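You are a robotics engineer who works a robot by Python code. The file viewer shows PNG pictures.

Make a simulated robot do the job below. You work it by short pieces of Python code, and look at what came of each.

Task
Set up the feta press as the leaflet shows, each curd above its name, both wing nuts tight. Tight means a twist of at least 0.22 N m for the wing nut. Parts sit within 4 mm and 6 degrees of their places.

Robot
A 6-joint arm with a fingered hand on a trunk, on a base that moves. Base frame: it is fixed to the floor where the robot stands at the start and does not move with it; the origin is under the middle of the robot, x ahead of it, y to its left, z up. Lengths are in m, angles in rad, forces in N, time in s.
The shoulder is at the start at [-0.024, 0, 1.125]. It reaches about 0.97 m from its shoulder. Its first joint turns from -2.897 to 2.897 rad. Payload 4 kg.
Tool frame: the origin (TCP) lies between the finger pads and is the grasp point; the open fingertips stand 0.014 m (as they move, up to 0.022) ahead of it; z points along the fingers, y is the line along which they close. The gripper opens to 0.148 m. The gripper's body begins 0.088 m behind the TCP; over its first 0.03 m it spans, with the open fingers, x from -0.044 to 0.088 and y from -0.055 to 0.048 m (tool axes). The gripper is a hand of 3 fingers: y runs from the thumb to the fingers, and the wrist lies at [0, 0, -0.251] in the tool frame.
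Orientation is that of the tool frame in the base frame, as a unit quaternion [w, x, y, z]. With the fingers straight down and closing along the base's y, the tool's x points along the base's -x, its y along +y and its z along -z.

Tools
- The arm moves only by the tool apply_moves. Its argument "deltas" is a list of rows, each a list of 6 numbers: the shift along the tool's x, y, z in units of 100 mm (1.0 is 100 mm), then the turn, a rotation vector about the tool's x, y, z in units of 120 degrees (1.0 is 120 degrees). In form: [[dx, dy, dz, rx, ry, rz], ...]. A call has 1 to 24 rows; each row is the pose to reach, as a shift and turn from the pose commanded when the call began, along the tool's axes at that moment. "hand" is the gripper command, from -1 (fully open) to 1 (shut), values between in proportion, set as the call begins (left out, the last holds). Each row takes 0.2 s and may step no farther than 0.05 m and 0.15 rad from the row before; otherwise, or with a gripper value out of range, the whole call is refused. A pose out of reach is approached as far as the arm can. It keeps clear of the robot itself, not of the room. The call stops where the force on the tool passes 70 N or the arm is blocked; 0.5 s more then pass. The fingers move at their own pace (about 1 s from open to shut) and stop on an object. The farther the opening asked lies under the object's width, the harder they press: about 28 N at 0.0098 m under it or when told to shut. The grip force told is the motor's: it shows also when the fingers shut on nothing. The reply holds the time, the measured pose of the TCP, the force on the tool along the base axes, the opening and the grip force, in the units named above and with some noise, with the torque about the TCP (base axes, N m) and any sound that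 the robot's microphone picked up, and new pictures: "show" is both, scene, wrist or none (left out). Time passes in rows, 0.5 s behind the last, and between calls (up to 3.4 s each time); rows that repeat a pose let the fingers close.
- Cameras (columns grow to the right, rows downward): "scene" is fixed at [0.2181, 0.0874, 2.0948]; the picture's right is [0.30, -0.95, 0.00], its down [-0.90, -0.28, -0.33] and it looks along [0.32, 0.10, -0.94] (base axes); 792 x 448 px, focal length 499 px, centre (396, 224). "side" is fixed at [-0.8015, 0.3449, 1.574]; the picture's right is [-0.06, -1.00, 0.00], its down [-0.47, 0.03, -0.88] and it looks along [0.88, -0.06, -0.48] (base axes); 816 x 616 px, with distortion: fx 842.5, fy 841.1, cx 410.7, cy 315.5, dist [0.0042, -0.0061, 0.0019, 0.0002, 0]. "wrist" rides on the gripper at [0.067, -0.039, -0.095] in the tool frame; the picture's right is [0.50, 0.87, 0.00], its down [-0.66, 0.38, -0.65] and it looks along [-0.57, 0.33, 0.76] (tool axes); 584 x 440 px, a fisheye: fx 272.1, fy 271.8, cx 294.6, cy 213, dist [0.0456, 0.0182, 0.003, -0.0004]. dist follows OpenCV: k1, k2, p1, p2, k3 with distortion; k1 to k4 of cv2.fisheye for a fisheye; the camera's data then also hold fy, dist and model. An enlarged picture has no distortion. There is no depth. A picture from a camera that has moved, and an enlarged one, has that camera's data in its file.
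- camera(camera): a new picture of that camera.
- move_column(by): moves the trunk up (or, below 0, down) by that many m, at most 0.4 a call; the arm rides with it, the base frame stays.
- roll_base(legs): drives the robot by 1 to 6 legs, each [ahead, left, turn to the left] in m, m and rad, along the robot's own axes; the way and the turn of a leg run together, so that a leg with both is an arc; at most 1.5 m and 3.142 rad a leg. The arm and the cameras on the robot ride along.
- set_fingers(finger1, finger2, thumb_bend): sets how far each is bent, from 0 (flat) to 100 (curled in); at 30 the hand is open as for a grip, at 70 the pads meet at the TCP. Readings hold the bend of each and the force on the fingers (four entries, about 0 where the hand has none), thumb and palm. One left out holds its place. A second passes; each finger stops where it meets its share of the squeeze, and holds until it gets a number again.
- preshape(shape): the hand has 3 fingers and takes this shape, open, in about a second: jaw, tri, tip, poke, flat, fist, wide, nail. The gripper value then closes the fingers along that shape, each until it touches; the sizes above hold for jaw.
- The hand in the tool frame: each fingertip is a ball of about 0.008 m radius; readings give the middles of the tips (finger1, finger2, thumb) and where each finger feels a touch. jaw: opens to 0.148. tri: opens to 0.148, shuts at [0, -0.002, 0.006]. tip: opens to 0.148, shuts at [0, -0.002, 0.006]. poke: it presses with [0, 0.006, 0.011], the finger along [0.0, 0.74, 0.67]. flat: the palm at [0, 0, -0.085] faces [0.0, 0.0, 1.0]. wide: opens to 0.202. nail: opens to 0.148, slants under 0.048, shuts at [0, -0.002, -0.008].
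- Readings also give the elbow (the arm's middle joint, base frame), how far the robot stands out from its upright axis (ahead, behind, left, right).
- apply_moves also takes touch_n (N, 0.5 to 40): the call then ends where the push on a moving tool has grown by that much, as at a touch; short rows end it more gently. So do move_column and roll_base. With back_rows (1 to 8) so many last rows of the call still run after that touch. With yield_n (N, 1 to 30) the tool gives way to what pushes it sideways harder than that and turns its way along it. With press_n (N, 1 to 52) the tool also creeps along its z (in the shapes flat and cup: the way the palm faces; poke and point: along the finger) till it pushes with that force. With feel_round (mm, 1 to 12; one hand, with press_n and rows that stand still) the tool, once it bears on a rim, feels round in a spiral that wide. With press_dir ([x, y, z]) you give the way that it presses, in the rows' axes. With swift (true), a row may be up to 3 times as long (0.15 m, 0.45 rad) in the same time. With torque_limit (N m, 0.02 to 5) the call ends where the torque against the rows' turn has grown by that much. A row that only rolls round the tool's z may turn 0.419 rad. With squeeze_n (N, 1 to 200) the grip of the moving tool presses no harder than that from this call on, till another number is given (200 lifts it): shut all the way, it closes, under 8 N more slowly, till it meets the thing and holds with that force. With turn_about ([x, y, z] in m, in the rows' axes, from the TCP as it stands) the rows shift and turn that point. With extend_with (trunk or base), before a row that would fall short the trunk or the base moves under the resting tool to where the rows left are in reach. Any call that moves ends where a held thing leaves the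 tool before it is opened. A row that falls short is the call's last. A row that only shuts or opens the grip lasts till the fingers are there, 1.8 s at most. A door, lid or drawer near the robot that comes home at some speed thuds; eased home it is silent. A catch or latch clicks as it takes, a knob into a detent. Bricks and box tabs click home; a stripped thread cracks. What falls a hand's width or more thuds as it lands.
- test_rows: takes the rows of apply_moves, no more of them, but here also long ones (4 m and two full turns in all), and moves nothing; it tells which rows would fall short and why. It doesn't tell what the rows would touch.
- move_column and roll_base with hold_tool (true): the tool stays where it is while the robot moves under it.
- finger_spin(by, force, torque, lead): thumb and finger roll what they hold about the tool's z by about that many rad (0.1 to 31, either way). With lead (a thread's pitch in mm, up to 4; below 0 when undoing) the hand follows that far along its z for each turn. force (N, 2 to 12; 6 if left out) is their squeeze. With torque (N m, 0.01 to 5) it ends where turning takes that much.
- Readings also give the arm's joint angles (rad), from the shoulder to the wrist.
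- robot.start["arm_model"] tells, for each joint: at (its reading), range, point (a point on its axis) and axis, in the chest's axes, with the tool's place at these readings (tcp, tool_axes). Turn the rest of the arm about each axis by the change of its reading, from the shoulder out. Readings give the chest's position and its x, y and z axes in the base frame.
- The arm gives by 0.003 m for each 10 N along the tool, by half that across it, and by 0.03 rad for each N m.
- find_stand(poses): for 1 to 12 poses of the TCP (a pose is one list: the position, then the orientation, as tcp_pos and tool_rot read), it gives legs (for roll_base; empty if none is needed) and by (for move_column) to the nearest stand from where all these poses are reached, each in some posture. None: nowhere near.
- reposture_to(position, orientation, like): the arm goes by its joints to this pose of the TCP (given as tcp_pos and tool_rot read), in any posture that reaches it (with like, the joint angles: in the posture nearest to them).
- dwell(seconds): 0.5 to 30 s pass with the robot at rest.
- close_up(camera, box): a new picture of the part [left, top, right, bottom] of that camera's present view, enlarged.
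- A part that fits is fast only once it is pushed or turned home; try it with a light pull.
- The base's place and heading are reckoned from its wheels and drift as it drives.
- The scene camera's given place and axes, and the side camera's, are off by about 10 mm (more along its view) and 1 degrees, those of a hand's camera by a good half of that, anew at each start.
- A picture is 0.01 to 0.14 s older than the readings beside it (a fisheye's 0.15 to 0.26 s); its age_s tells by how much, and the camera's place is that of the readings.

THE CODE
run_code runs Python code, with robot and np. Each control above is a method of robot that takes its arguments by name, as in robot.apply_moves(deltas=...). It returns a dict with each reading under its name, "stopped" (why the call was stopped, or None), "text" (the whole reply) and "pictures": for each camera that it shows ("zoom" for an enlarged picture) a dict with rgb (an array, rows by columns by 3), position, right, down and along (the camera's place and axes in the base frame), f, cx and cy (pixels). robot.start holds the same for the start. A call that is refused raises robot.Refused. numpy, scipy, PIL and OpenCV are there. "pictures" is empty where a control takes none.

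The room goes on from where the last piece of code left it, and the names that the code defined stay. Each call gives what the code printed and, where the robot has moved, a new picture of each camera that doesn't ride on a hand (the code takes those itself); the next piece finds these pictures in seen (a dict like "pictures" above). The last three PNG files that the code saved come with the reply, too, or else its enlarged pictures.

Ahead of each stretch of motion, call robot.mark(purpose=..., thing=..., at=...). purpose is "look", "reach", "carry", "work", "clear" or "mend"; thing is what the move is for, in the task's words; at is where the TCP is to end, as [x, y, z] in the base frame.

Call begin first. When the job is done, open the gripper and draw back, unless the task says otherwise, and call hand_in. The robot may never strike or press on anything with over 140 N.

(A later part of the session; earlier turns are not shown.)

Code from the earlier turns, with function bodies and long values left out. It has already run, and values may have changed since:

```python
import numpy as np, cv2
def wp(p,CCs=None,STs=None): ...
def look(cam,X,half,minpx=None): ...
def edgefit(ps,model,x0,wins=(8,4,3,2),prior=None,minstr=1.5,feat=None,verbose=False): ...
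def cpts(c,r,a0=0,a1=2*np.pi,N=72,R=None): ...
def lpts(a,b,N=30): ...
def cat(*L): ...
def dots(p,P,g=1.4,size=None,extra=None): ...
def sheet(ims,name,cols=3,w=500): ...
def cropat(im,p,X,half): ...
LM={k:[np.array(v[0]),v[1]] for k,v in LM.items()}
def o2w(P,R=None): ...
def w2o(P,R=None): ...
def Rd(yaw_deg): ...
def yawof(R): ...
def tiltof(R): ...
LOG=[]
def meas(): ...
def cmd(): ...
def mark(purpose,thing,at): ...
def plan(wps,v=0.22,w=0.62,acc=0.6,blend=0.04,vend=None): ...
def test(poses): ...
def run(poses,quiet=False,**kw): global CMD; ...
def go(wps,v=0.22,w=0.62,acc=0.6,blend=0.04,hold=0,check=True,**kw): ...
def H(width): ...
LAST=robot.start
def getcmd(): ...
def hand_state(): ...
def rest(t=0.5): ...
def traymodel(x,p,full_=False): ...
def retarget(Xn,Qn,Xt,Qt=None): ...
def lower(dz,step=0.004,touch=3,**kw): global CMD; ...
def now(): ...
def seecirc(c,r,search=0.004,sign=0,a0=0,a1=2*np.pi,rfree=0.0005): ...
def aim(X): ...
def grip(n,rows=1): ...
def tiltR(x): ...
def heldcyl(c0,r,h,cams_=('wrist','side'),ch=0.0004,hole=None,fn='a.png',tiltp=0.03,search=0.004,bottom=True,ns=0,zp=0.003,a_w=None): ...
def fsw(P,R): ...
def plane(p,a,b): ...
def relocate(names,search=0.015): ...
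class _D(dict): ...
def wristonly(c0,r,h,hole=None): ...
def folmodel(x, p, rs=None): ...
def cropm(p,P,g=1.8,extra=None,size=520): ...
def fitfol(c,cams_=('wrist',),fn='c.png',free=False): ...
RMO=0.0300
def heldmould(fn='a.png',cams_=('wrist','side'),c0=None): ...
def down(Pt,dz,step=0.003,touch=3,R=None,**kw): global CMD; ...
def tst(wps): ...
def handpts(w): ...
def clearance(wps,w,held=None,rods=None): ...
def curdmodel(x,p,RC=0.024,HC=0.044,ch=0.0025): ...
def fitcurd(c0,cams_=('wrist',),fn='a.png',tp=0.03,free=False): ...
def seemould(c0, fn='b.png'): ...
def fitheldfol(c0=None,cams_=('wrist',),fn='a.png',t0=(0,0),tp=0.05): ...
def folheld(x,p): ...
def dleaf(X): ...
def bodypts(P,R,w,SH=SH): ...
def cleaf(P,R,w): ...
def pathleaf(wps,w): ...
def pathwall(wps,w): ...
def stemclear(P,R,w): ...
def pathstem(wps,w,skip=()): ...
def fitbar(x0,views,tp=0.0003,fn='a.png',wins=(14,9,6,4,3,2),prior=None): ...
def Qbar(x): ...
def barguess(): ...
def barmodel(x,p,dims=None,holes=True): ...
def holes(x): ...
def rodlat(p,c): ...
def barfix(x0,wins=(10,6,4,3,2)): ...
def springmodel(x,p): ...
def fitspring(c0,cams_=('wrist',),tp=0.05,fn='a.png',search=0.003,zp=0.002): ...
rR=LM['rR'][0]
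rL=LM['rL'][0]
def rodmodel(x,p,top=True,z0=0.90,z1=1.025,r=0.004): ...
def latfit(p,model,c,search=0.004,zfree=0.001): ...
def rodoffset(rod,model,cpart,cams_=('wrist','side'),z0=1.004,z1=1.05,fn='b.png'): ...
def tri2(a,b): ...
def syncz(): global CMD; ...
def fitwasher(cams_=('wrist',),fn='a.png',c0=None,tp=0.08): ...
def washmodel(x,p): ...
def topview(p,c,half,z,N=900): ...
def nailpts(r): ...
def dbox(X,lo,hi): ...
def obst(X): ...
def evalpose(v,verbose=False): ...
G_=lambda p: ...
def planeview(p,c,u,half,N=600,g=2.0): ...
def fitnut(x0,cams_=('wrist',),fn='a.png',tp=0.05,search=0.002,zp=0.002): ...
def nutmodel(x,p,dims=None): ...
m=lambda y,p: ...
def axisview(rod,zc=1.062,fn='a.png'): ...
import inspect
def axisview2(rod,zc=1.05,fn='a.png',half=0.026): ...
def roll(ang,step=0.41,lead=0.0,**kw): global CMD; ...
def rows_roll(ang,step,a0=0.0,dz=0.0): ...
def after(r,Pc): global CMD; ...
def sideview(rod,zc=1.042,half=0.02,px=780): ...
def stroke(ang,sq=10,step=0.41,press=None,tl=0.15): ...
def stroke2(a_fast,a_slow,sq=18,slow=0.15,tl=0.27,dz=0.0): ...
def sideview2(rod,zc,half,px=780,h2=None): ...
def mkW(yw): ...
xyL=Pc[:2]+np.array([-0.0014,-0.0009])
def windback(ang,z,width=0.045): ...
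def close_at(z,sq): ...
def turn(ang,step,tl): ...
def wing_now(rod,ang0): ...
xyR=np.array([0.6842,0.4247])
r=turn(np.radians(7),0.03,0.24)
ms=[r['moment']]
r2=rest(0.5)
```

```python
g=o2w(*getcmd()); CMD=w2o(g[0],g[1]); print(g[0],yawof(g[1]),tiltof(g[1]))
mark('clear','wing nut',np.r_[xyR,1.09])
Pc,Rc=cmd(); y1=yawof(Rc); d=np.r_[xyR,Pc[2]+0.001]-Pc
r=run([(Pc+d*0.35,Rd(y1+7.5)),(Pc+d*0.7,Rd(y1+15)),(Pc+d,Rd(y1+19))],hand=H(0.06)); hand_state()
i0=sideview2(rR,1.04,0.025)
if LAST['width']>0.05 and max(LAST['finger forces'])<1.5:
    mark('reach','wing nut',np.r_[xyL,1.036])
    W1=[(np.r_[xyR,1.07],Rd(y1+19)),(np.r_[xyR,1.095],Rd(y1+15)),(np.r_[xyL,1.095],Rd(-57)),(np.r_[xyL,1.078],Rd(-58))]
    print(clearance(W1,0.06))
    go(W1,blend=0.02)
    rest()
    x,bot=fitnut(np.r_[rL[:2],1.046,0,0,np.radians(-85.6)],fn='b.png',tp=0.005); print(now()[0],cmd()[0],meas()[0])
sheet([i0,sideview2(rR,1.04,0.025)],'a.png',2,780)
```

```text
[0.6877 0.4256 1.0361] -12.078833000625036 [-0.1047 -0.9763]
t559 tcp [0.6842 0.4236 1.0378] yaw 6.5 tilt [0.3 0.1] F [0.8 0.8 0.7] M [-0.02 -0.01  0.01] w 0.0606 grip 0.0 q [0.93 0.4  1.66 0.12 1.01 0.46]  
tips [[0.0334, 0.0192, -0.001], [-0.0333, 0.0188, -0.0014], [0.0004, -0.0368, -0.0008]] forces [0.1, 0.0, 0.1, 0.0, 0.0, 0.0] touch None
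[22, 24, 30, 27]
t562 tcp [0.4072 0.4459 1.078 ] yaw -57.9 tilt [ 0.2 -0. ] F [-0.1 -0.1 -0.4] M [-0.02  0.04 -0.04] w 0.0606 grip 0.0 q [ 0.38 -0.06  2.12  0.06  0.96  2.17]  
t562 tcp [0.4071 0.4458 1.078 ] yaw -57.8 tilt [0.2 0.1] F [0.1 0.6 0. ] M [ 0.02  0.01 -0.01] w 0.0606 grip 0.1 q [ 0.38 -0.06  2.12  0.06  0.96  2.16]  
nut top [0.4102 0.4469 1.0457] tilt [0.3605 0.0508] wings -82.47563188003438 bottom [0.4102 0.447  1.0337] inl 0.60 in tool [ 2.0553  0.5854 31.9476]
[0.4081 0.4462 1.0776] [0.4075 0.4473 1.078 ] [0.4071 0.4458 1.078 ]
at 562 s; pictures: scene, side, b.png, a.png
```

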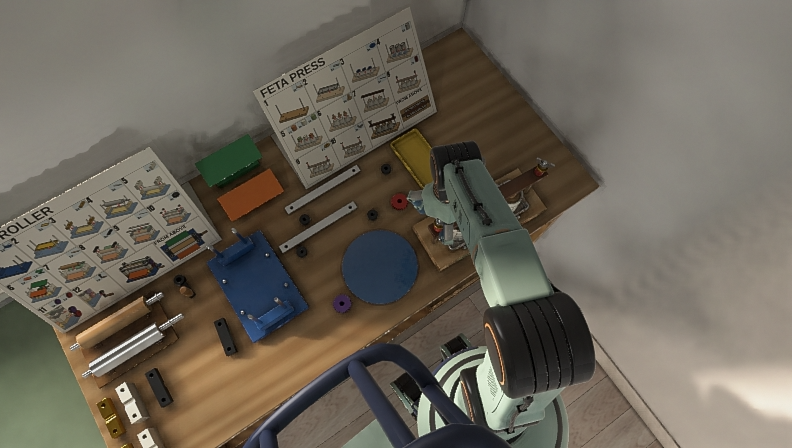

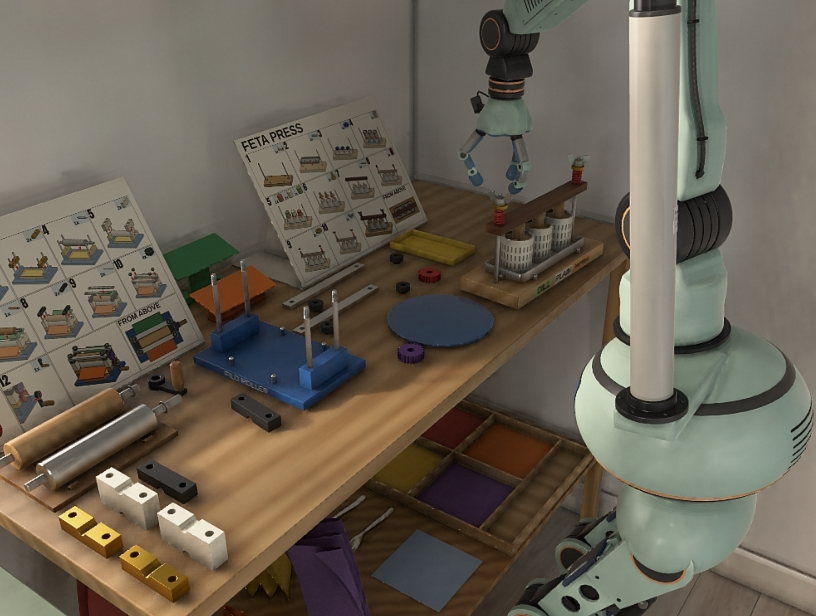

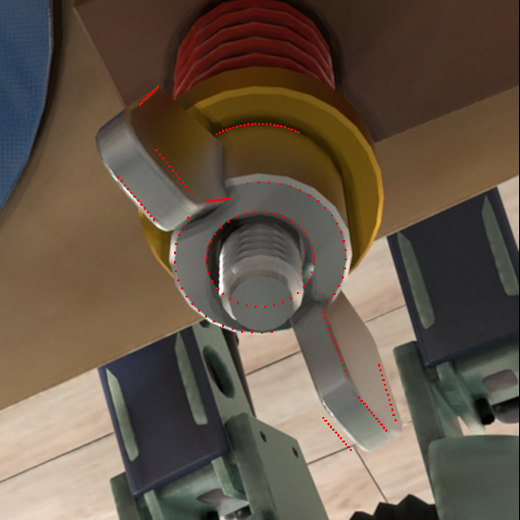

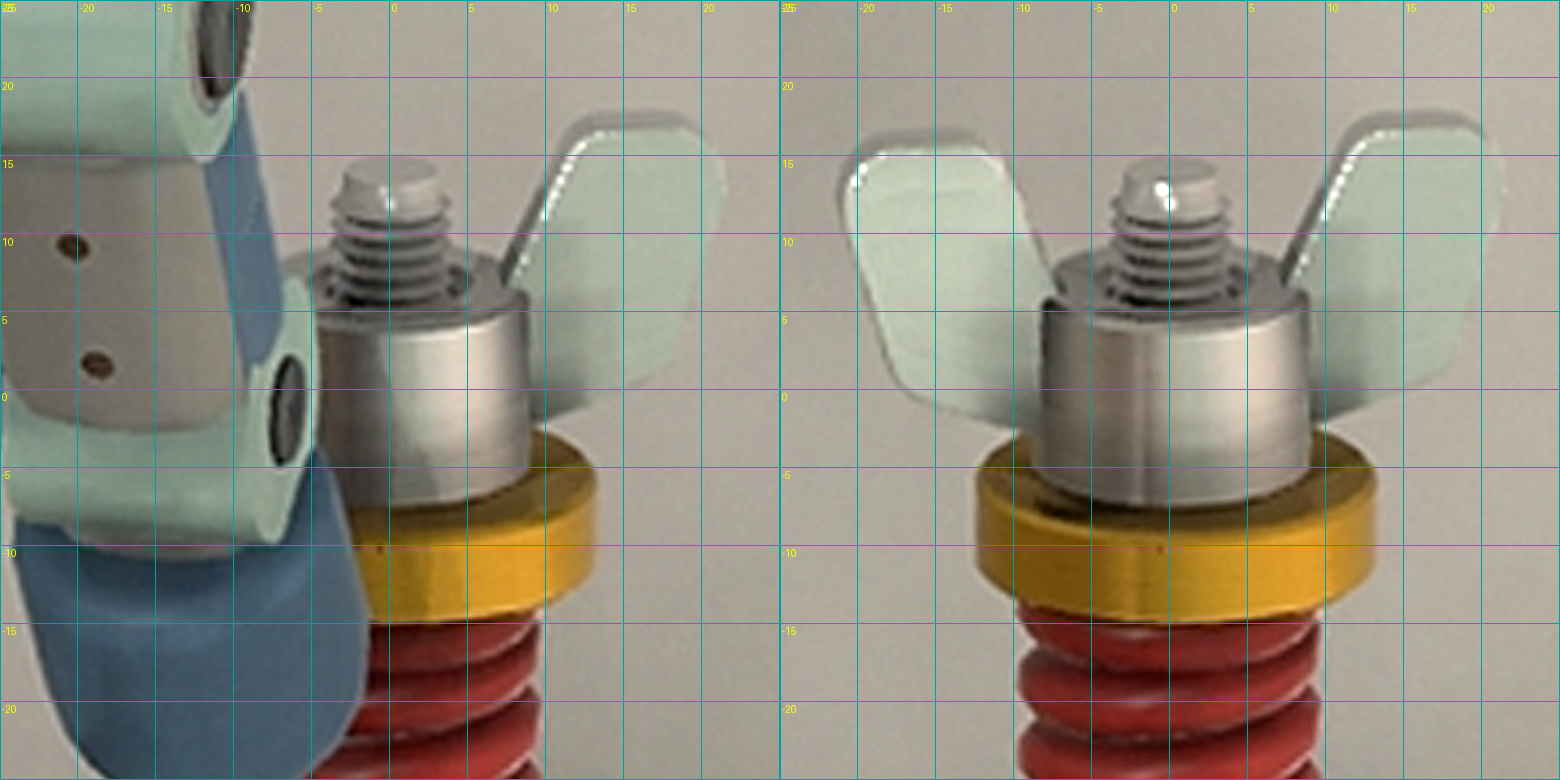

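```python
xy=xyL+np.array([0.001,0.0])
go([(np.r_[xy,1.06],Rd(-54)),(np.r_[xy,1.036],Rd(-54))],v=0.08,blend=0.01,hand=H(0.044)); hand_state()
mark('work','wing nut',np.r_[xy,1.036])
Pc,Rc=cmd()
r=robot.apply_moves(deltas=[[0.]*6]*5,hand=1,squeeze_n=18); after(r,Pc); hand_state()
r=turn(np.radians(32),0.05,0.42)
ms=[r['moment']]
r2=rest(0.5); ms.append(r2['moment']); print(ms, r2['mean force'], r.get('heard'), r2.get('heard')); hand_state()
axisview2(rL,1.046)
```

```text
t563 tcp [0.4083 0.4467 1.036 ] yaw -53.8 tilt [0. 0.] F [ 1.1 -0.5  0.6] M [0.01 0.02 0.  ] w 0.0466 grip 3.1 q [0.38 0.01 2.18 0.06 0.83 2.08]  
tips [[0.025, 0.0145, -0.0084], [-0.025, 0.0147, -0.01], [-0.0002, -0.0318, -0.007]] forces [0.0, 0.0, 0.1, 0.0, 0.0, 0.0] touch None
t565 tcp [0.4071 0.4473 1.0354] yaw -53.7 tilt [ 0.2 -0. ] F [-2.7  0.6  0.2] M [-0.01 -0.06  0.04] w 0.0119 grip 18.1 q [0.38 0.01 2.18 0.06 0.83 2.08]  
tips [[0.013, 0.0079, -0.009], [-0.0118, 0.0065, -0.0094], [-0.0003, -0.0121, -0.0083]] forces [14.5, 12.7, 0.0, 0.0, 15.9, 0.1] touch [[0.0078, 0.0065, -0.006], [-0.0074, 0.0046, -0.0059], [0.0023, -0.009, -0.0059]]
t568 tcp [0.4038 0.4464 1.0359] yaw -72.1 tilt [ 0.8 -0.2] F [-4.1 -0.5 -0.3] M [-0.   -0.09  0.35] w 0.011 grip 17.9 q [0.36 0.01 2.18 0.05 0.83 2.43] STOP: stopped in row 8: the torque grew by the amount asked; the commanded pose is now the measured one 
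  turned 20 deg stopped in row 8: the torque grew by the amount asked; the commanded pose is now the measured one moment [-0.06, -0.07, 0.35]
tips [[0.018, 0.0066, -0.0086], [-0.0086, 0.0064, -0.01], [-0.0008, -0.0117, -0.0082]] forces [22.1, 10.2, 0.0, 0.0, 27.0, 0.0] touch [[0.0133, 0.005, -0.0037], [-0.0029, 0.0061, -0.0056], [0.0041, -0.0113, -0.0057]]
t569 tcp [0.4037 0.4467 1.0359] yaw -72.1 tilt [ 0.7 -0.3] F [-4.   0.3 -0.3] M [-0.06 -0.12  0.4 ] w 0.0108 grip 18.2 q [0.36 0.01 2.18 0.05 0.83 2.43]  
[[-0.06, -0.07, 0.35], [-0.12, -0.05, 0.4]] [-3.69, 2.68, 0.11] None None
tips [[0.018, 0.0066, -0.0086], [-0.0086, 0.0064, -0.01], [-0.0008, -0.0117, -0.0082]] forces [23.3, 10.8, 0.0, 0.0, 27.8, 0.1] touch [[0.0134, 0.0056, -0.0035], [-0.0032, 0.0062, -0.0062], [0.0043, -0.0097, -0.0066]]
at 569 s; pictures: scene, side, a.png
```

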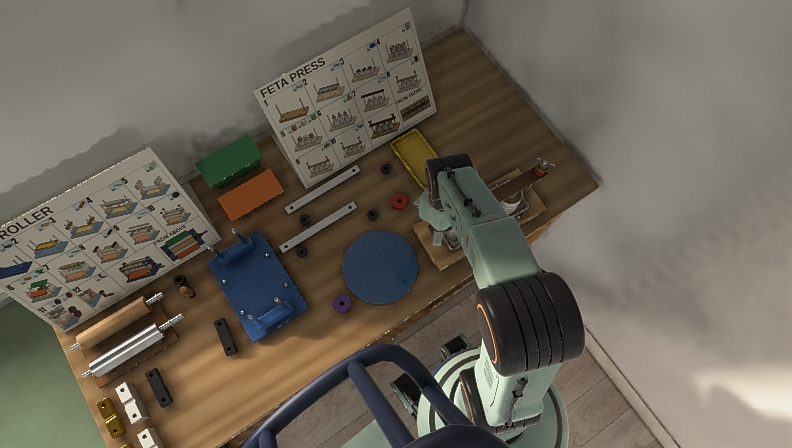

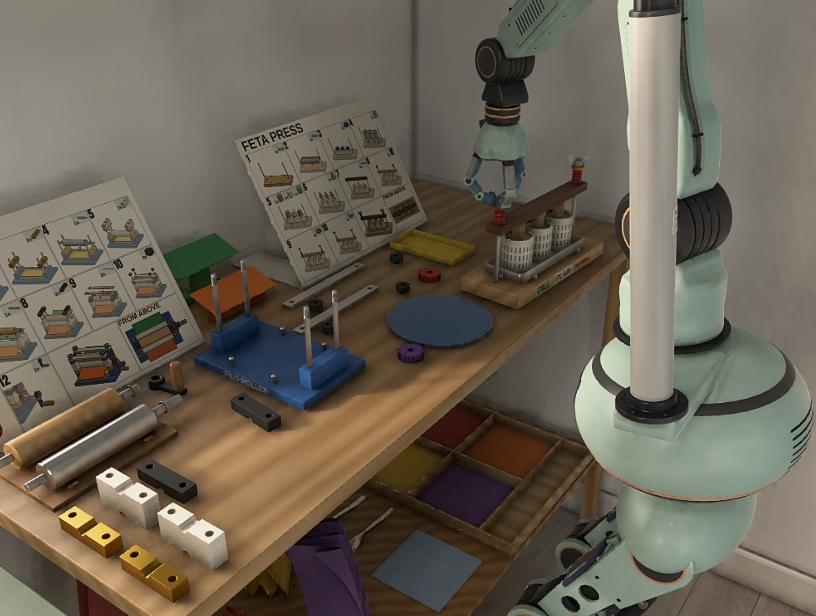

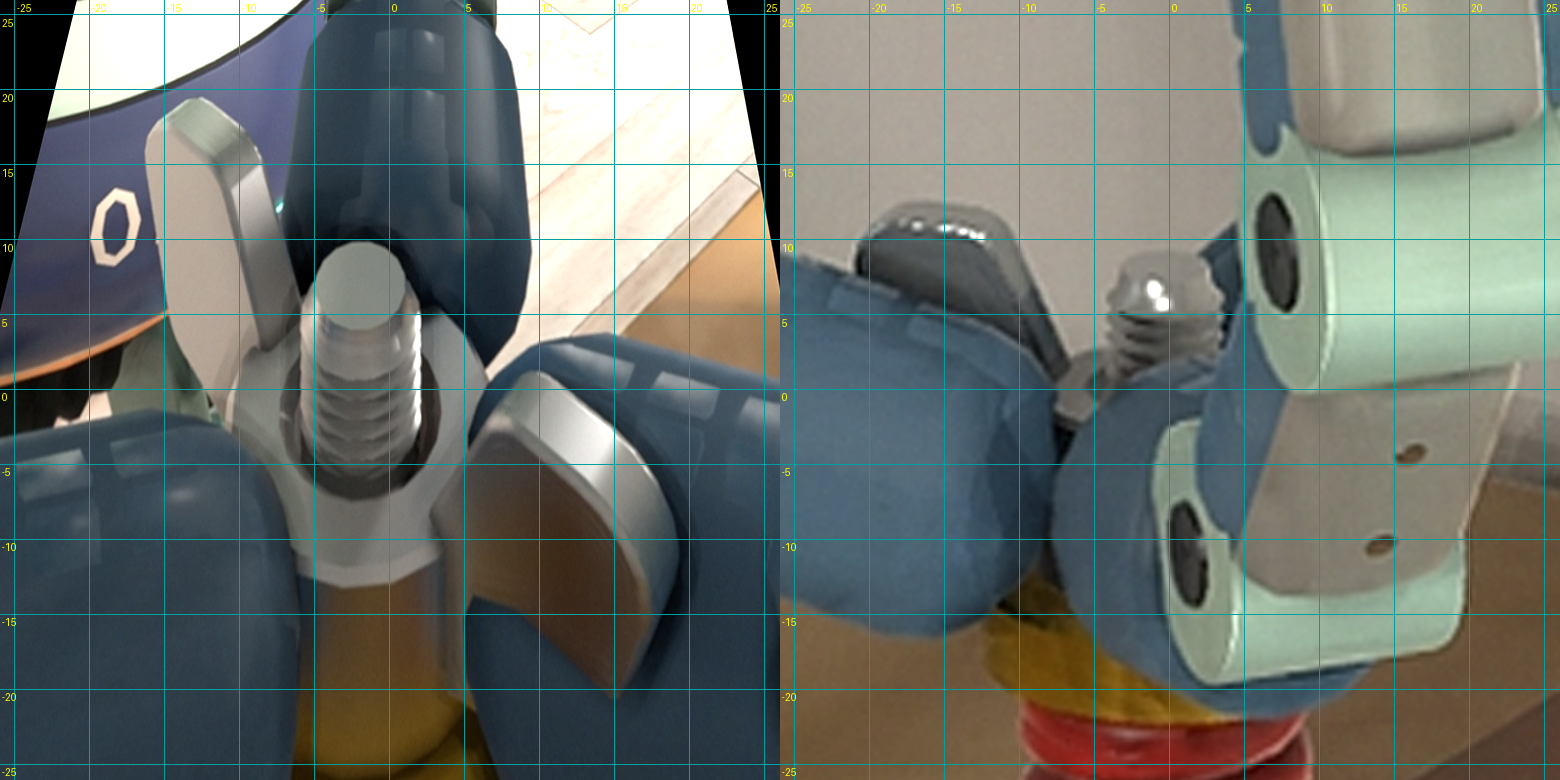

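```python
g=o2w(*getcmd()); CMD=w2o(g[0],g[1]); print(g[0],yawof(g[1]),tiltof(g[1]))
Pend=np.array([0.25,0.45,1.17])
mark('clear','wing nut',Pend)
Pc,Rc=cmd(); y1=yawof(Rc); d=np.r_[xyL,Pc[2]+0.001]-Pc
r=run([(Pc+d*0.5,Rd(y1+6)),(Pc+d,Rd(y1+10))],hand=-1); hand_state()
W=[(np.r_[xyL,1.115],Rd(y1+10)),(Pend,Rd(y1+20))]
print(clearance(W,0.148),test(plan(W)))
if LAST['width']>0.055 and max(LAST['finger forces'])<1.5:
    go(W,blend=0.025); rest()
sheet([sideview2(rL,1.025,0.04),sideview2(rR,1.025,0.04)],'a.png',2,780)
```

```text
[0.4057 0.4469 1.0353] -72.78221485519744 [ 0.3414 -0.2241]
t570 tcp [0.4081 0.4464 1.0373] yaw -62.6 tilt [0. 0.] F [-0.4 -0.  -0.7] M [-0.05  0.01  0.04] w 0.0564 grip 0.0 q [0.38 0.01 2.18 0.06 0.83 2.24]  
tips [[0.0348, 0.0184, 0.0003], [-0.0286, 0.0174, -0.002], [0.0, -0.0369, -0.0028]] forces [0.0, 0.0, 0.1, 0.1, 0.0, 0.1] touch None
[62, 64] every row is in reach
t573 tcp [0.2511 0.4496 1.1708] yaw -52.9 tilt [0.1 0.1] F [-0.5 -0.   1.2] M [-0.02 -0.01 -0.03] w 0.1464 grip 0.1 q [-0.09 -0.21  1.99 -0.01  1.23  2.58]  
t573 tcp [0.2497 0.4495 1.1708] yaw -52.9 tilt [0.1 0.1] F [ 0.4  0.2 -0.4] M [0.   0.01 0.01] w 0.1464 grip 0.0 q [-0.09 -0.21  1.99 -0.01  1.22  2.58]
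at 573 s; pictures: scene, side, a.png
```

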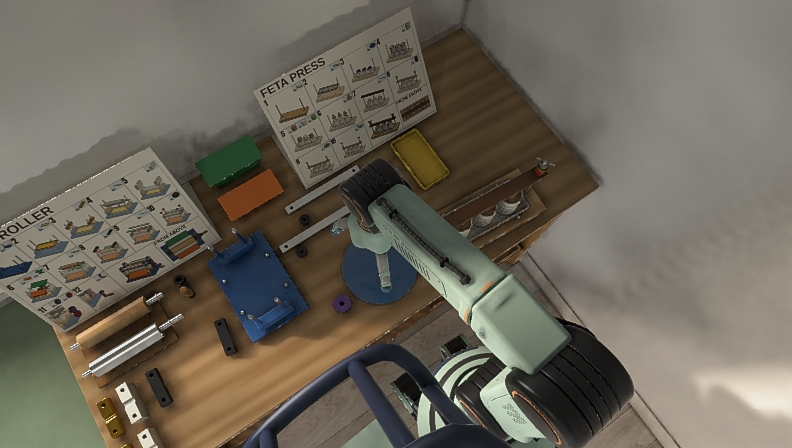

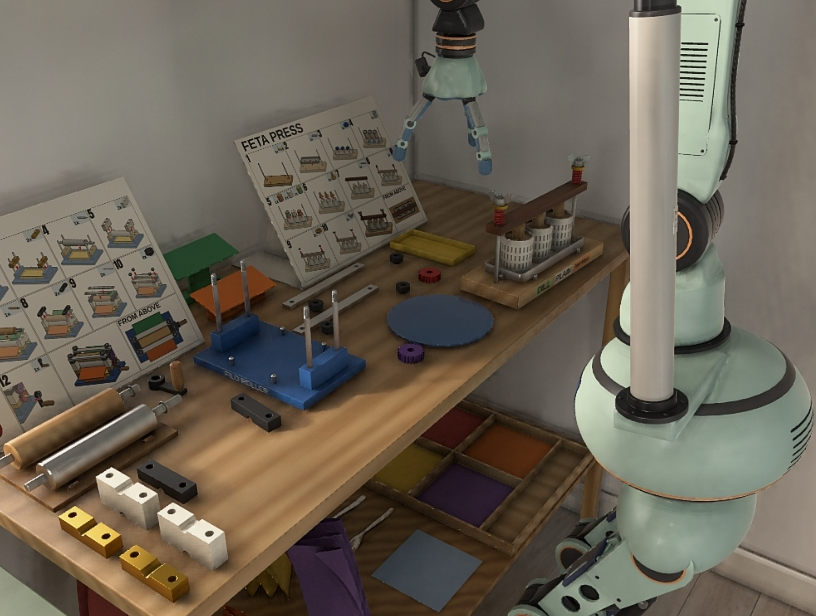

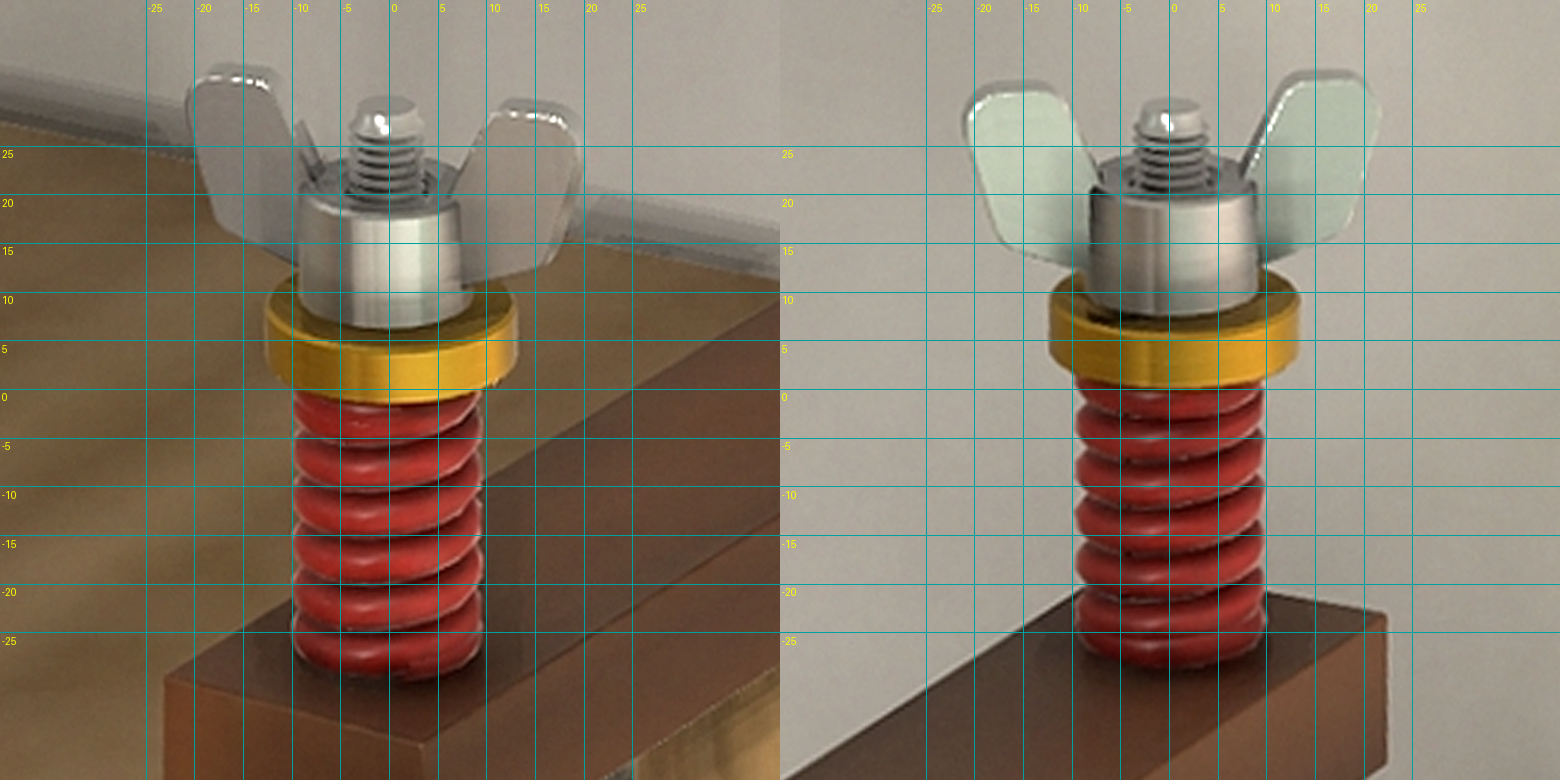

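```python
from PIL import Image
a=robot.close_up(camera='side',box=[455,145,615,315])['pictures']['zoom']['rgb']
b=robot.close_up(camera='side',box=[485,195,585,295])['pictures']['zoom']['rgb']
c=robot.close_up(camera='scene',box=[300,60,445,185])['pictures']['zoom']['rgb']
def up(im,w): 
    I=Image.fromarray(im); return I.resize((w,int(I.height*w/I.width)),Image.LANCZOS)
up(a,1000).save('a.png'); up(b,1000).save('b.png'); up(c,1100).save('c.png')
```

```text
at 573 s; pictures: a.png, b.png, c.png
```

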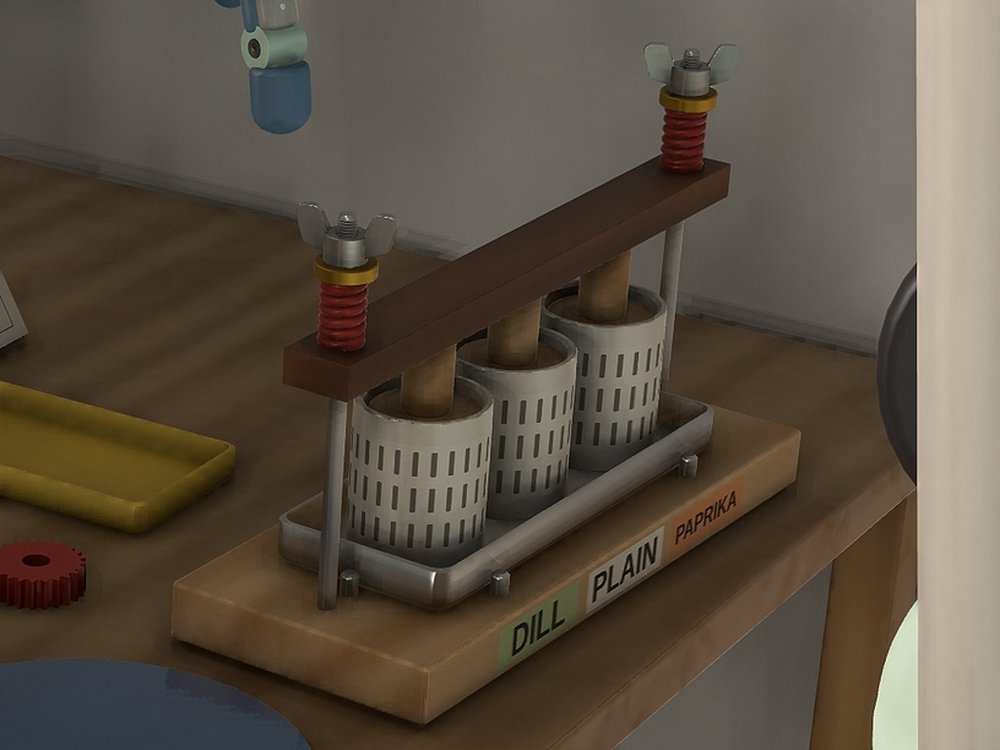

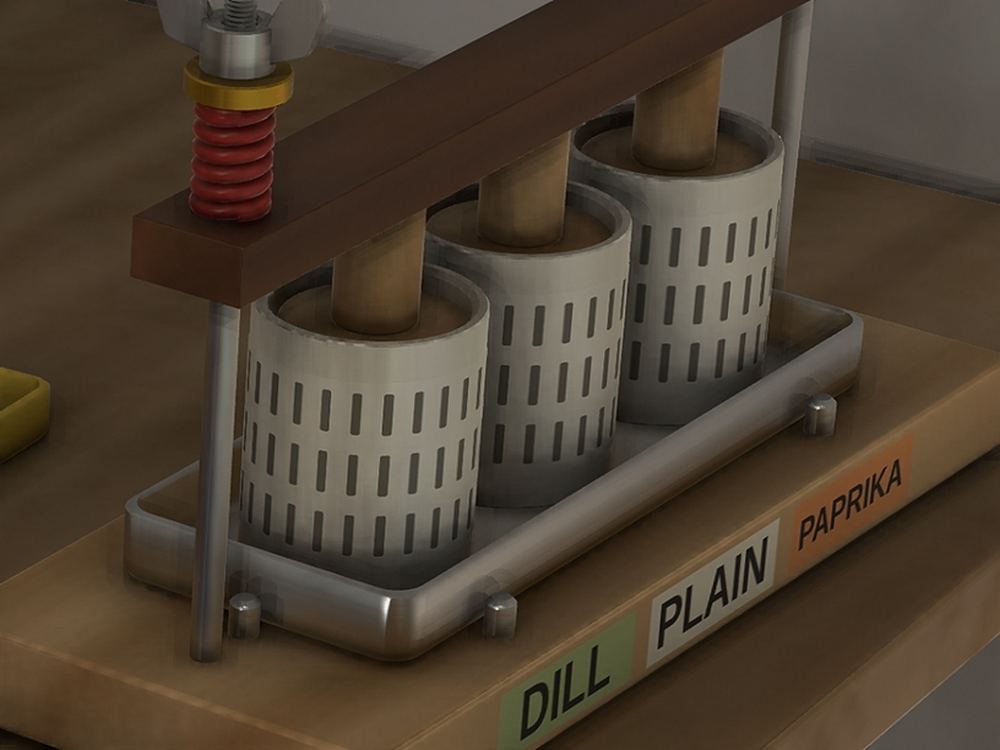

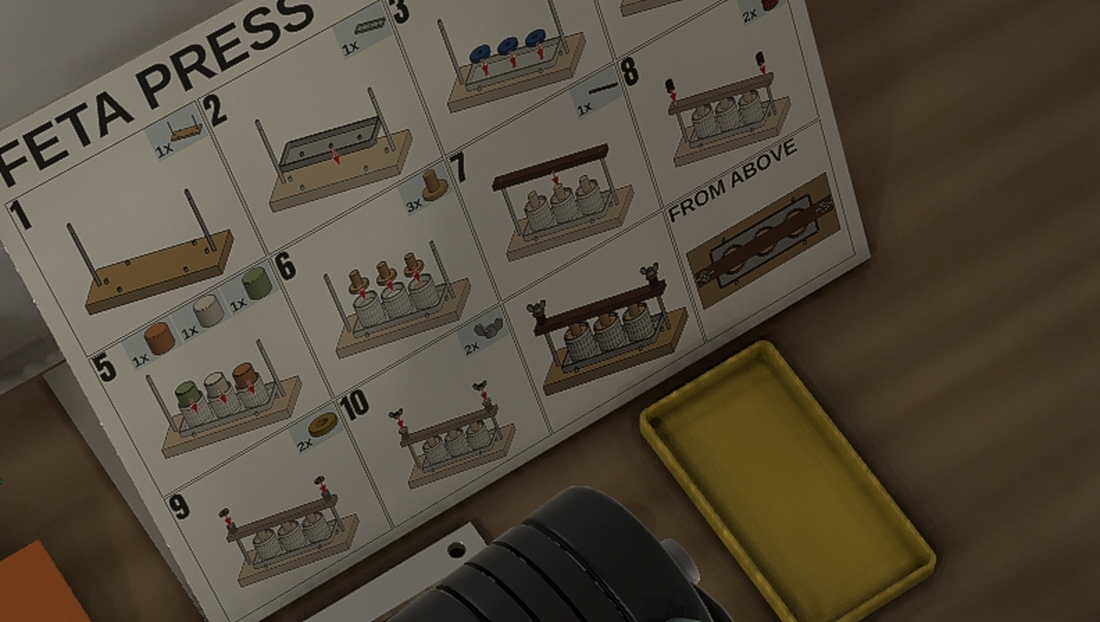

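```python
for k in ('d1','d2','d3','mA','mB','mC','pU1','pU2','pU3','pFL','pFR','pL','pR'): print(k,LM[k][0])
C=(rL[:2]+rR[:2])/2; ex=(rR[:2]-rL[:2]); ex/=np.linalg.norm(ex); ey=np.array([-ex[1],ex[0]])
for k in ('d1','d2','d3'): d=LM[k][0][:2]-C; print(k,d@ex*1e3,d@ey*1e3)
```

```text
d1 [0.4767 0.444  0.893 ]
d2 [0.5468 0.4379 0.893 ]
d3 [0.6186 0.4334 0.893 ]
mA [0.0532 0.3981 0.9193]
mB [0.6443 0.6943 0.9192]
mC [0.762  0.7046 0.9193]
pU1 [0.4753 0.4438 0.8896]
pU2 [0.5471 0.4379 0.8896]
pU3 [0.6189 0.4325 0.8896]
pFL [0.463  0.395  0.8879]
pFR [0.6225 0.3825 0.888 ]
pL [0.4259 0.4469 0.888 ]
pR [0.667 0.428 0.888]
d1 -69.86683773448237 1.1572610635484575
d2 0.46229348162733913 0.4987578835438339
d3 72.43950638915967 1.5836687198389552
at 573 s; pictures: none, as the robot has not moved
```

```python
ims=[]
for s in (-0.072,0,0.072):
    c0=np.r_[C+ex*s,0.9525]
    p=wp(look('side',c0-[0,0,0.015],0.045))
    def m(x,p):
        c=np.r_[x[:2],0.9525+x[2]]; v=p['position']-c; a=np.arctan2(v[1],v[0]); b=np.arccos(RMO/np.hypot(v[0],v[1]))
        L=[cpts(c,RMO-0.0003,a-0.3,a+2.0,50),cpts(c,0.0273,a-0.3,a+2.3,40)]
        for sg in ((-1,1) if s<0 else (1,)):
            o_=RMO*np.array([np.cos(a+sg*b),np.sin(a+sg*b),0]); L.append(lpts(c+o_-[0,0,0.005],c+o_-[0,0,0.04],14))
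        return cat(*L)
    x,inf=edgefit([p],m,np.r_[c0[:2],0],wins=(16,10,6,4,3),prior=[.004,.004,.0005],minstr=0.6)
    d=x[:2]-c0[:2]; print('offset along/across mm %.1f %.1f z %.1f inl %.2f'%(d@ex*1e3,d@ey*1e3,x[2]*1e3,inf['inl']))
    ims.append(cropat(dots(p,m(x,p)[0],1.5),p,c0-[0,0,0.015],0.045))
sheet(ims,'a.png',3,520)
w=robot.camera(camera='wrist')['pictures']['wrist']['rgb']; up(w,1000).save('b.png')
```

```text
offset along/across mm -34.9 -20.1 z 18.6 inl 0.64
offset along/across mm 3.8 4.4 z 0.0 inl 0.55
offset along/across mm 1.5 -0.1 z -0.0 inl 0.78
at 573 s; pictures: a.png, b.png
```

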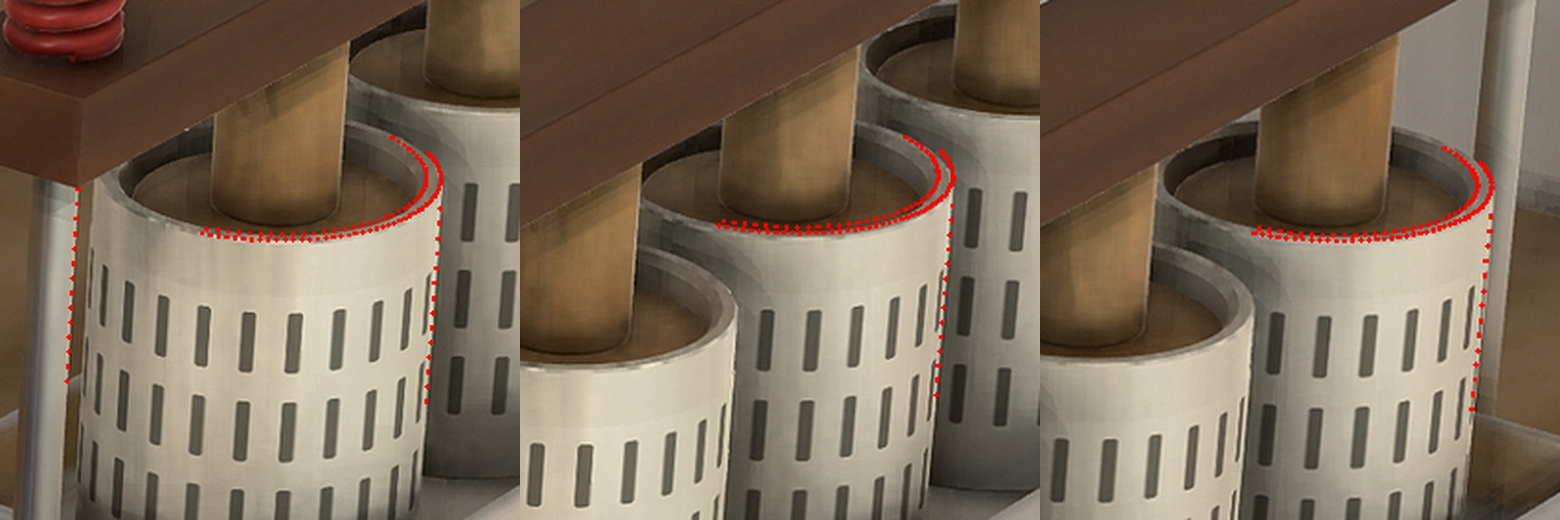

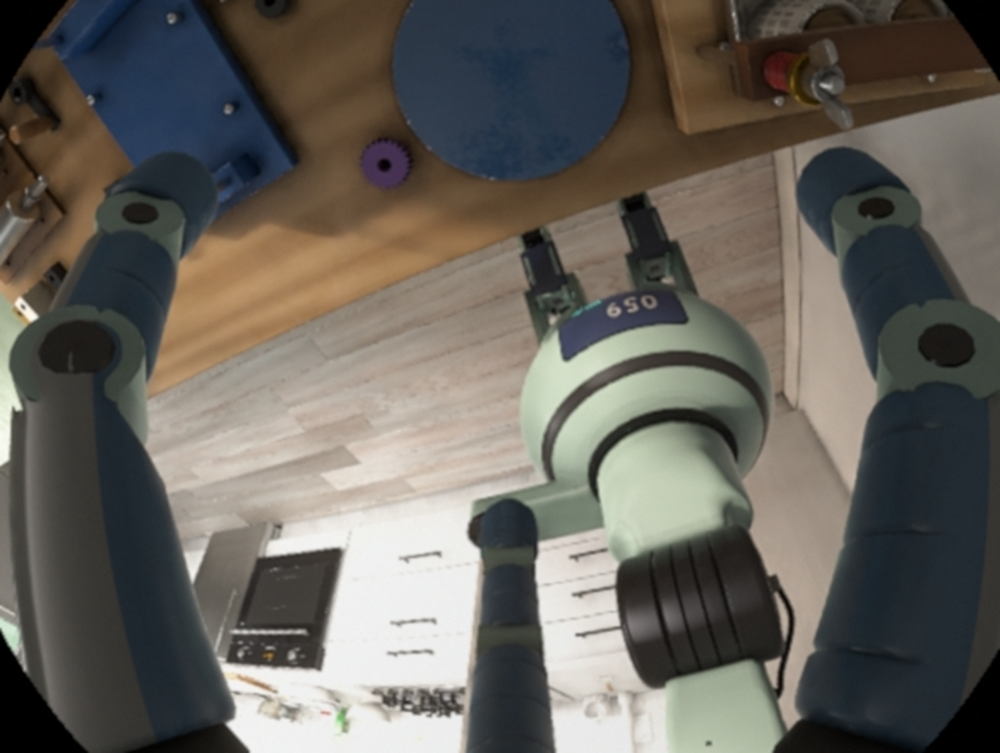

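```python
ims=[]
for s in (-0.072,0,0.072):
    c0=np.r_[C+ex*s,0.9525]
    p=wp(look('side',c0,0.04))
    pts=np.vstack([cpts(c0,RMO,N=40)[0],cpts(c0,0.0273,N=40)[0]])
    ims.append(cropat(dots(p,pts,1.2),p,c0,0.038))
for s in (-0.072,0,0.072):
    c0=np.r_[C+ex*s,0.9525]
    p=wp(look('scene',c0,0.05))
    pts=np.vstack([cpts(c0,RMO,N=40)[0],cpts(c0,0.0273,N=40)[0]])
    ims.append(cropat(dots(p,pts,1.2),p,c0,0.045))
sheet(ims,'a.png',3,520)
```

```text
at 573 s; pictures: a.png
```

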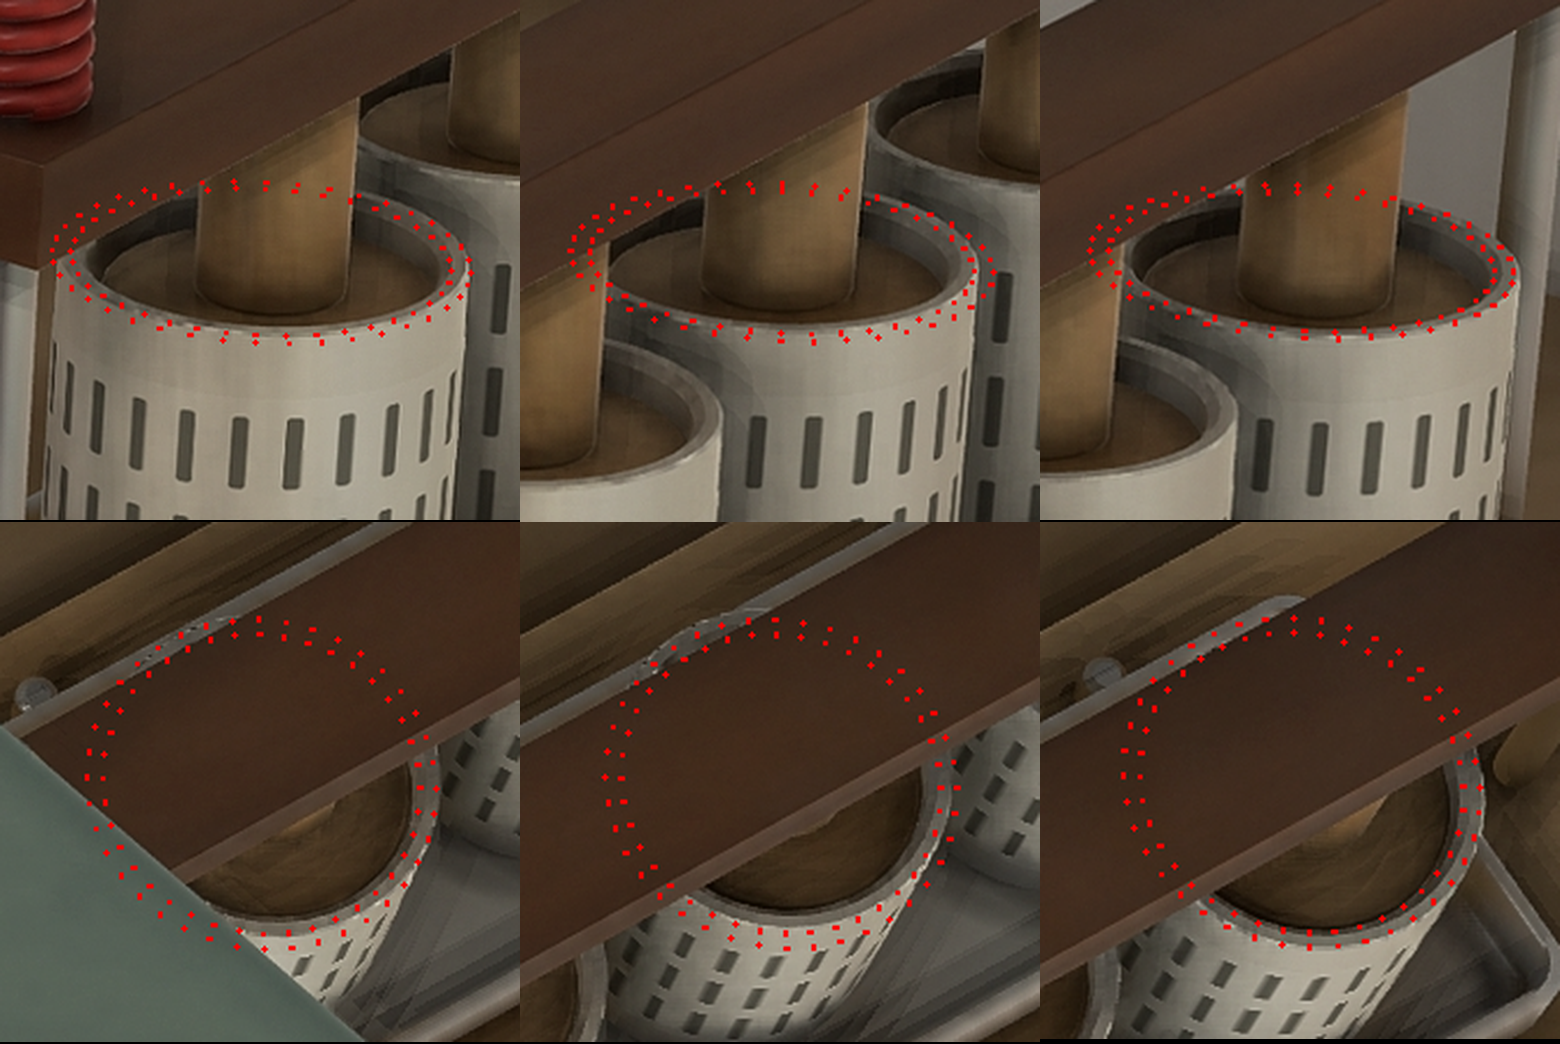

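```python
print(RMO)
ang=np.arctan2(ex[1],ex[0]); res={}
ims=[]
for name,s,d0 in (('L',-0.072,(0.001,0.0015)),('M',0,(0.0005,0.003)),('R',0.072,(0.001,0.0005))):
    c0=np.r_[C+ex*s,0.9525]
    p1=wp(look('side',c0-[0,0,0.02],0.05)); p2=wp(look('scene',c0-[0,0,0.02],0.06)); p1['nm']='side'; p2['nm']='scene'
    def m(x,p):
        Q=tiltR(x[3:5]); c=np.r_[x[:2],0.9525+x[2]]; v=p['position']-c; a=np.arctan2(v[1],v[0]); b=np.arccos(RMO/np.hypot(v[0],v[1])); z=Q[:,2]
        if p['nm']=='side':
            L=[cpts(c,0.0273,a-0.6,a+0.9,30,Q),cpts(c,0.0273,a+1.9,a+2.4,10,Q)]
            o_=RMO*np.array([np.cos(a+b),np.sin(a+b),0]); L.append(lpts(c+o_-z*0.004,c+o_-z*0.042,30))
        else:
            L=[cpts(c,0.0273,ang-2.15,ang-0.75,40,Q),cpts(c-z*0.0004,RMO,ang-2.1,ang-0.7,40,Q)]
        return cat(*L)
    x0=np.r_[c0[:2]+ex*d0[0]+ey*d0[1],0,0,0]
    x,inf=edgefit([p1,p2],m,x0,wins=(6,4,3,2),prior=[.003,.003,.002,0.03,0.03],minstr=0.6)
    d=x[:2]-c0[:2]; print(name,'rim offset along/across mm %.1f %.1f z %.1f tilt'%(d@ex*1e3,d@ey*1e3,x[2]*1e3),np.degrees(x[3:5]),'inl %.2f'%inf['inl']); res[name]=x
    ims+= [cropat(dots(p,m(x,p)[0],1.0),p,c0-[0,0,0.015],0.042) for p in (p1,p2)]
sheet(ims[0::2]+ims[1::2],'a.png',3,520)
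p=wp(look('scene',np.r_[rR[:2],1.04],0.04)); i1=cropat(dots(p,np.vstack([cpts(np.r_[rR[:2],1.0543],0.003,N=16)[0],cpts(np.r_[rR[:2],1.035],0.0127,N=30)[0]]),1.0),p,np.r_[rR[:2],1.04],0.03)
i2=[]
for k in ('pFR','pR','pBR','pBL'):
    X=LM[k][0]; p=wp(look('scene',X,0.03)); i2.append(cropat(dots(p,cpts(X,0.003,N=12)[0],1.0),p,X,0.02))
sheet([i1]+i2,'b.png',5,320)
```

```text
0.03
L rim offset along/across mm 2.4 1.5 z 0.9 tilt [ 0.7738 -1.3988] inl 0.94
M rim offset along/across mm 1.9 3.4 z 0.8 tilt [ 0.5196 -1.2612] inl 0.95
R rim offset along/across mm 1.2 -0.4 z 0.1 tilt [0.2376 0.1559] inl 0.98
at 573 s; pictures: a.png, b.png
```

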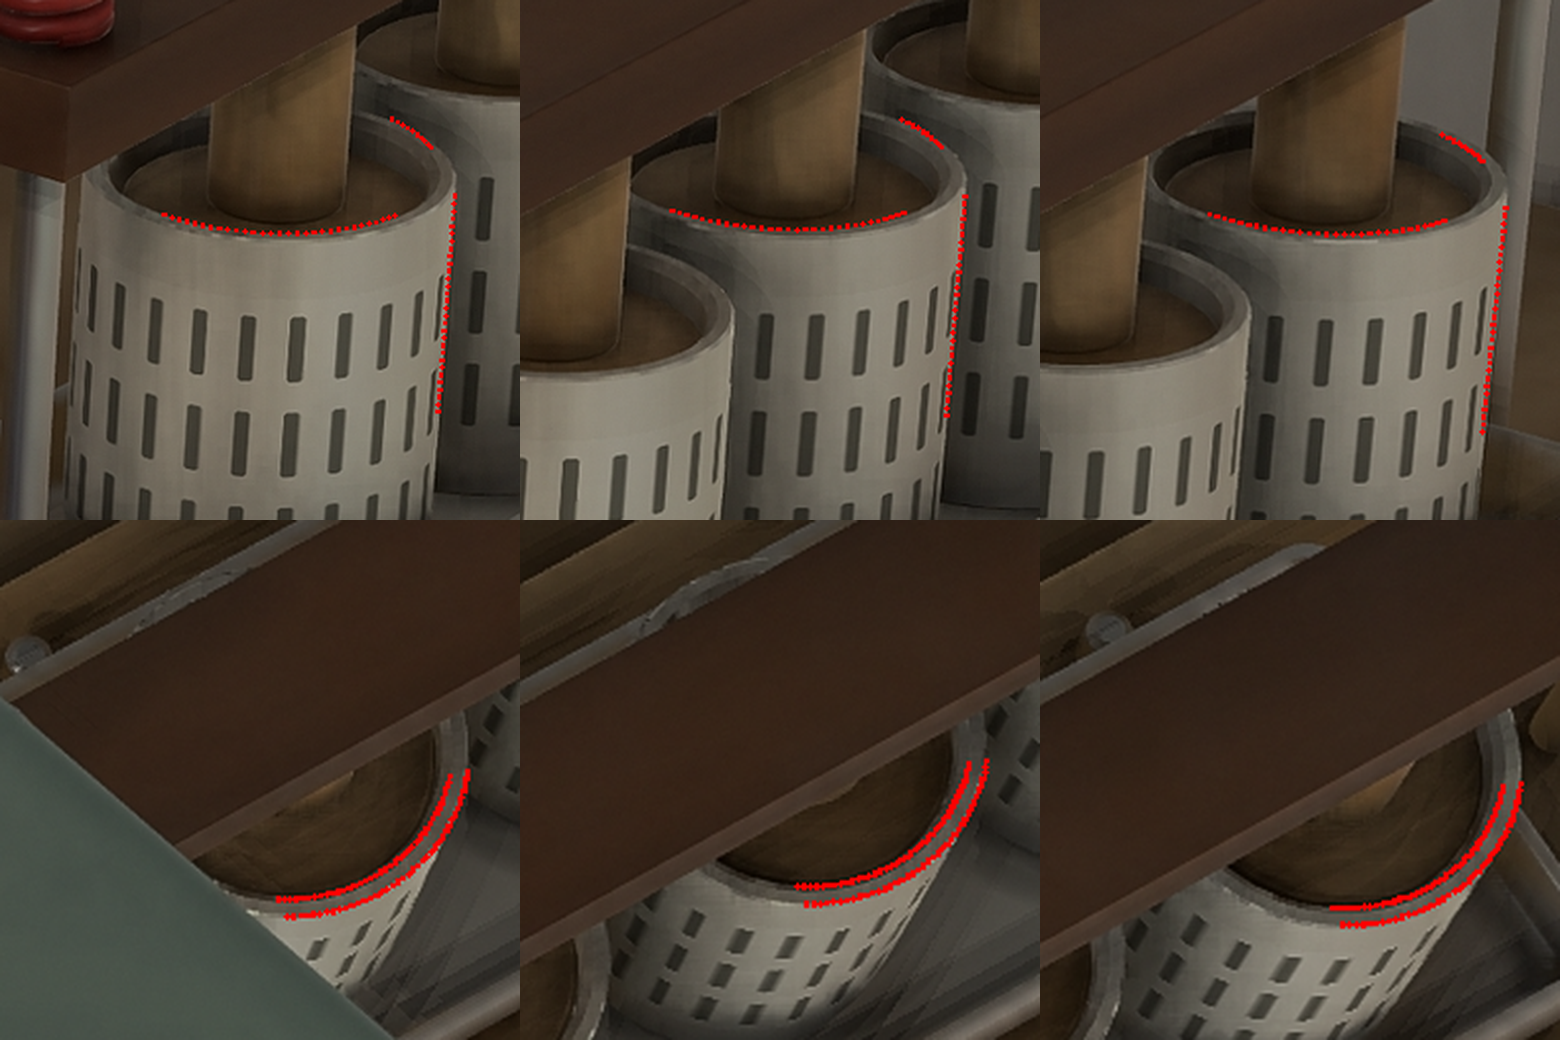

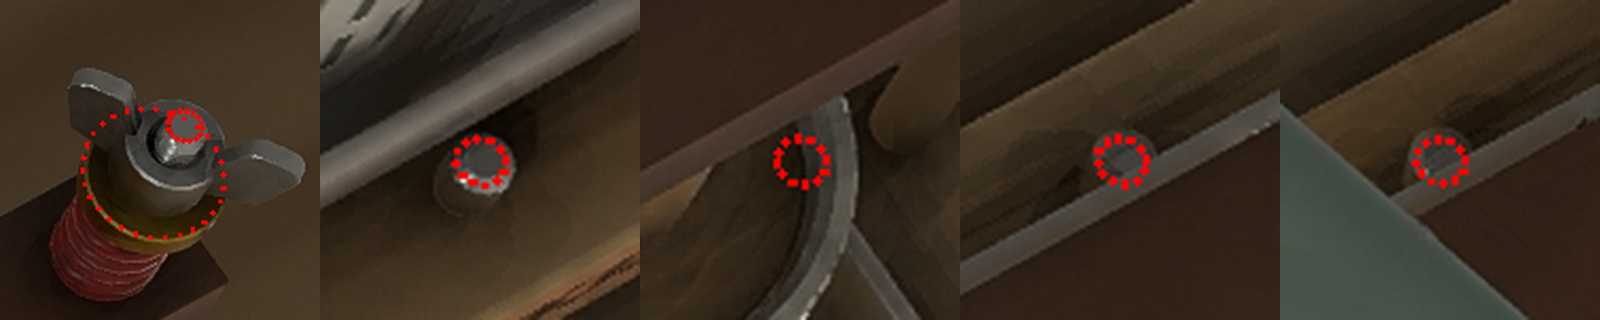

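```python
import os,glob
print(sorted(glob.glob('*.png'))[:50])
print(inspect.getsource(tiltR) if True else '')
def bright(im,g=1.8): return Image.fromarray((255*(np.asarray(im)/255.)**(1/g)).astype(np.uint8))
a=robot.close_up(camera='scene',box=[445,190,535,250])['pictures']['zoom']['rgb']
b=robot.close_up(camera='side',box=[495,215,585,283])['pictures']['zoom']['rgb']
bright(up(a,1500)).save('a.png'); bright(up(b,1500)).save('b.png')
```

```text
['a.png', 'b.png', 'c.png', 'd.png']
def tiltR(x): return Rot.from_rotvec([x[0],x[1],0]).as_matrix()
at 573 s; pictures: a.png, b.png
```

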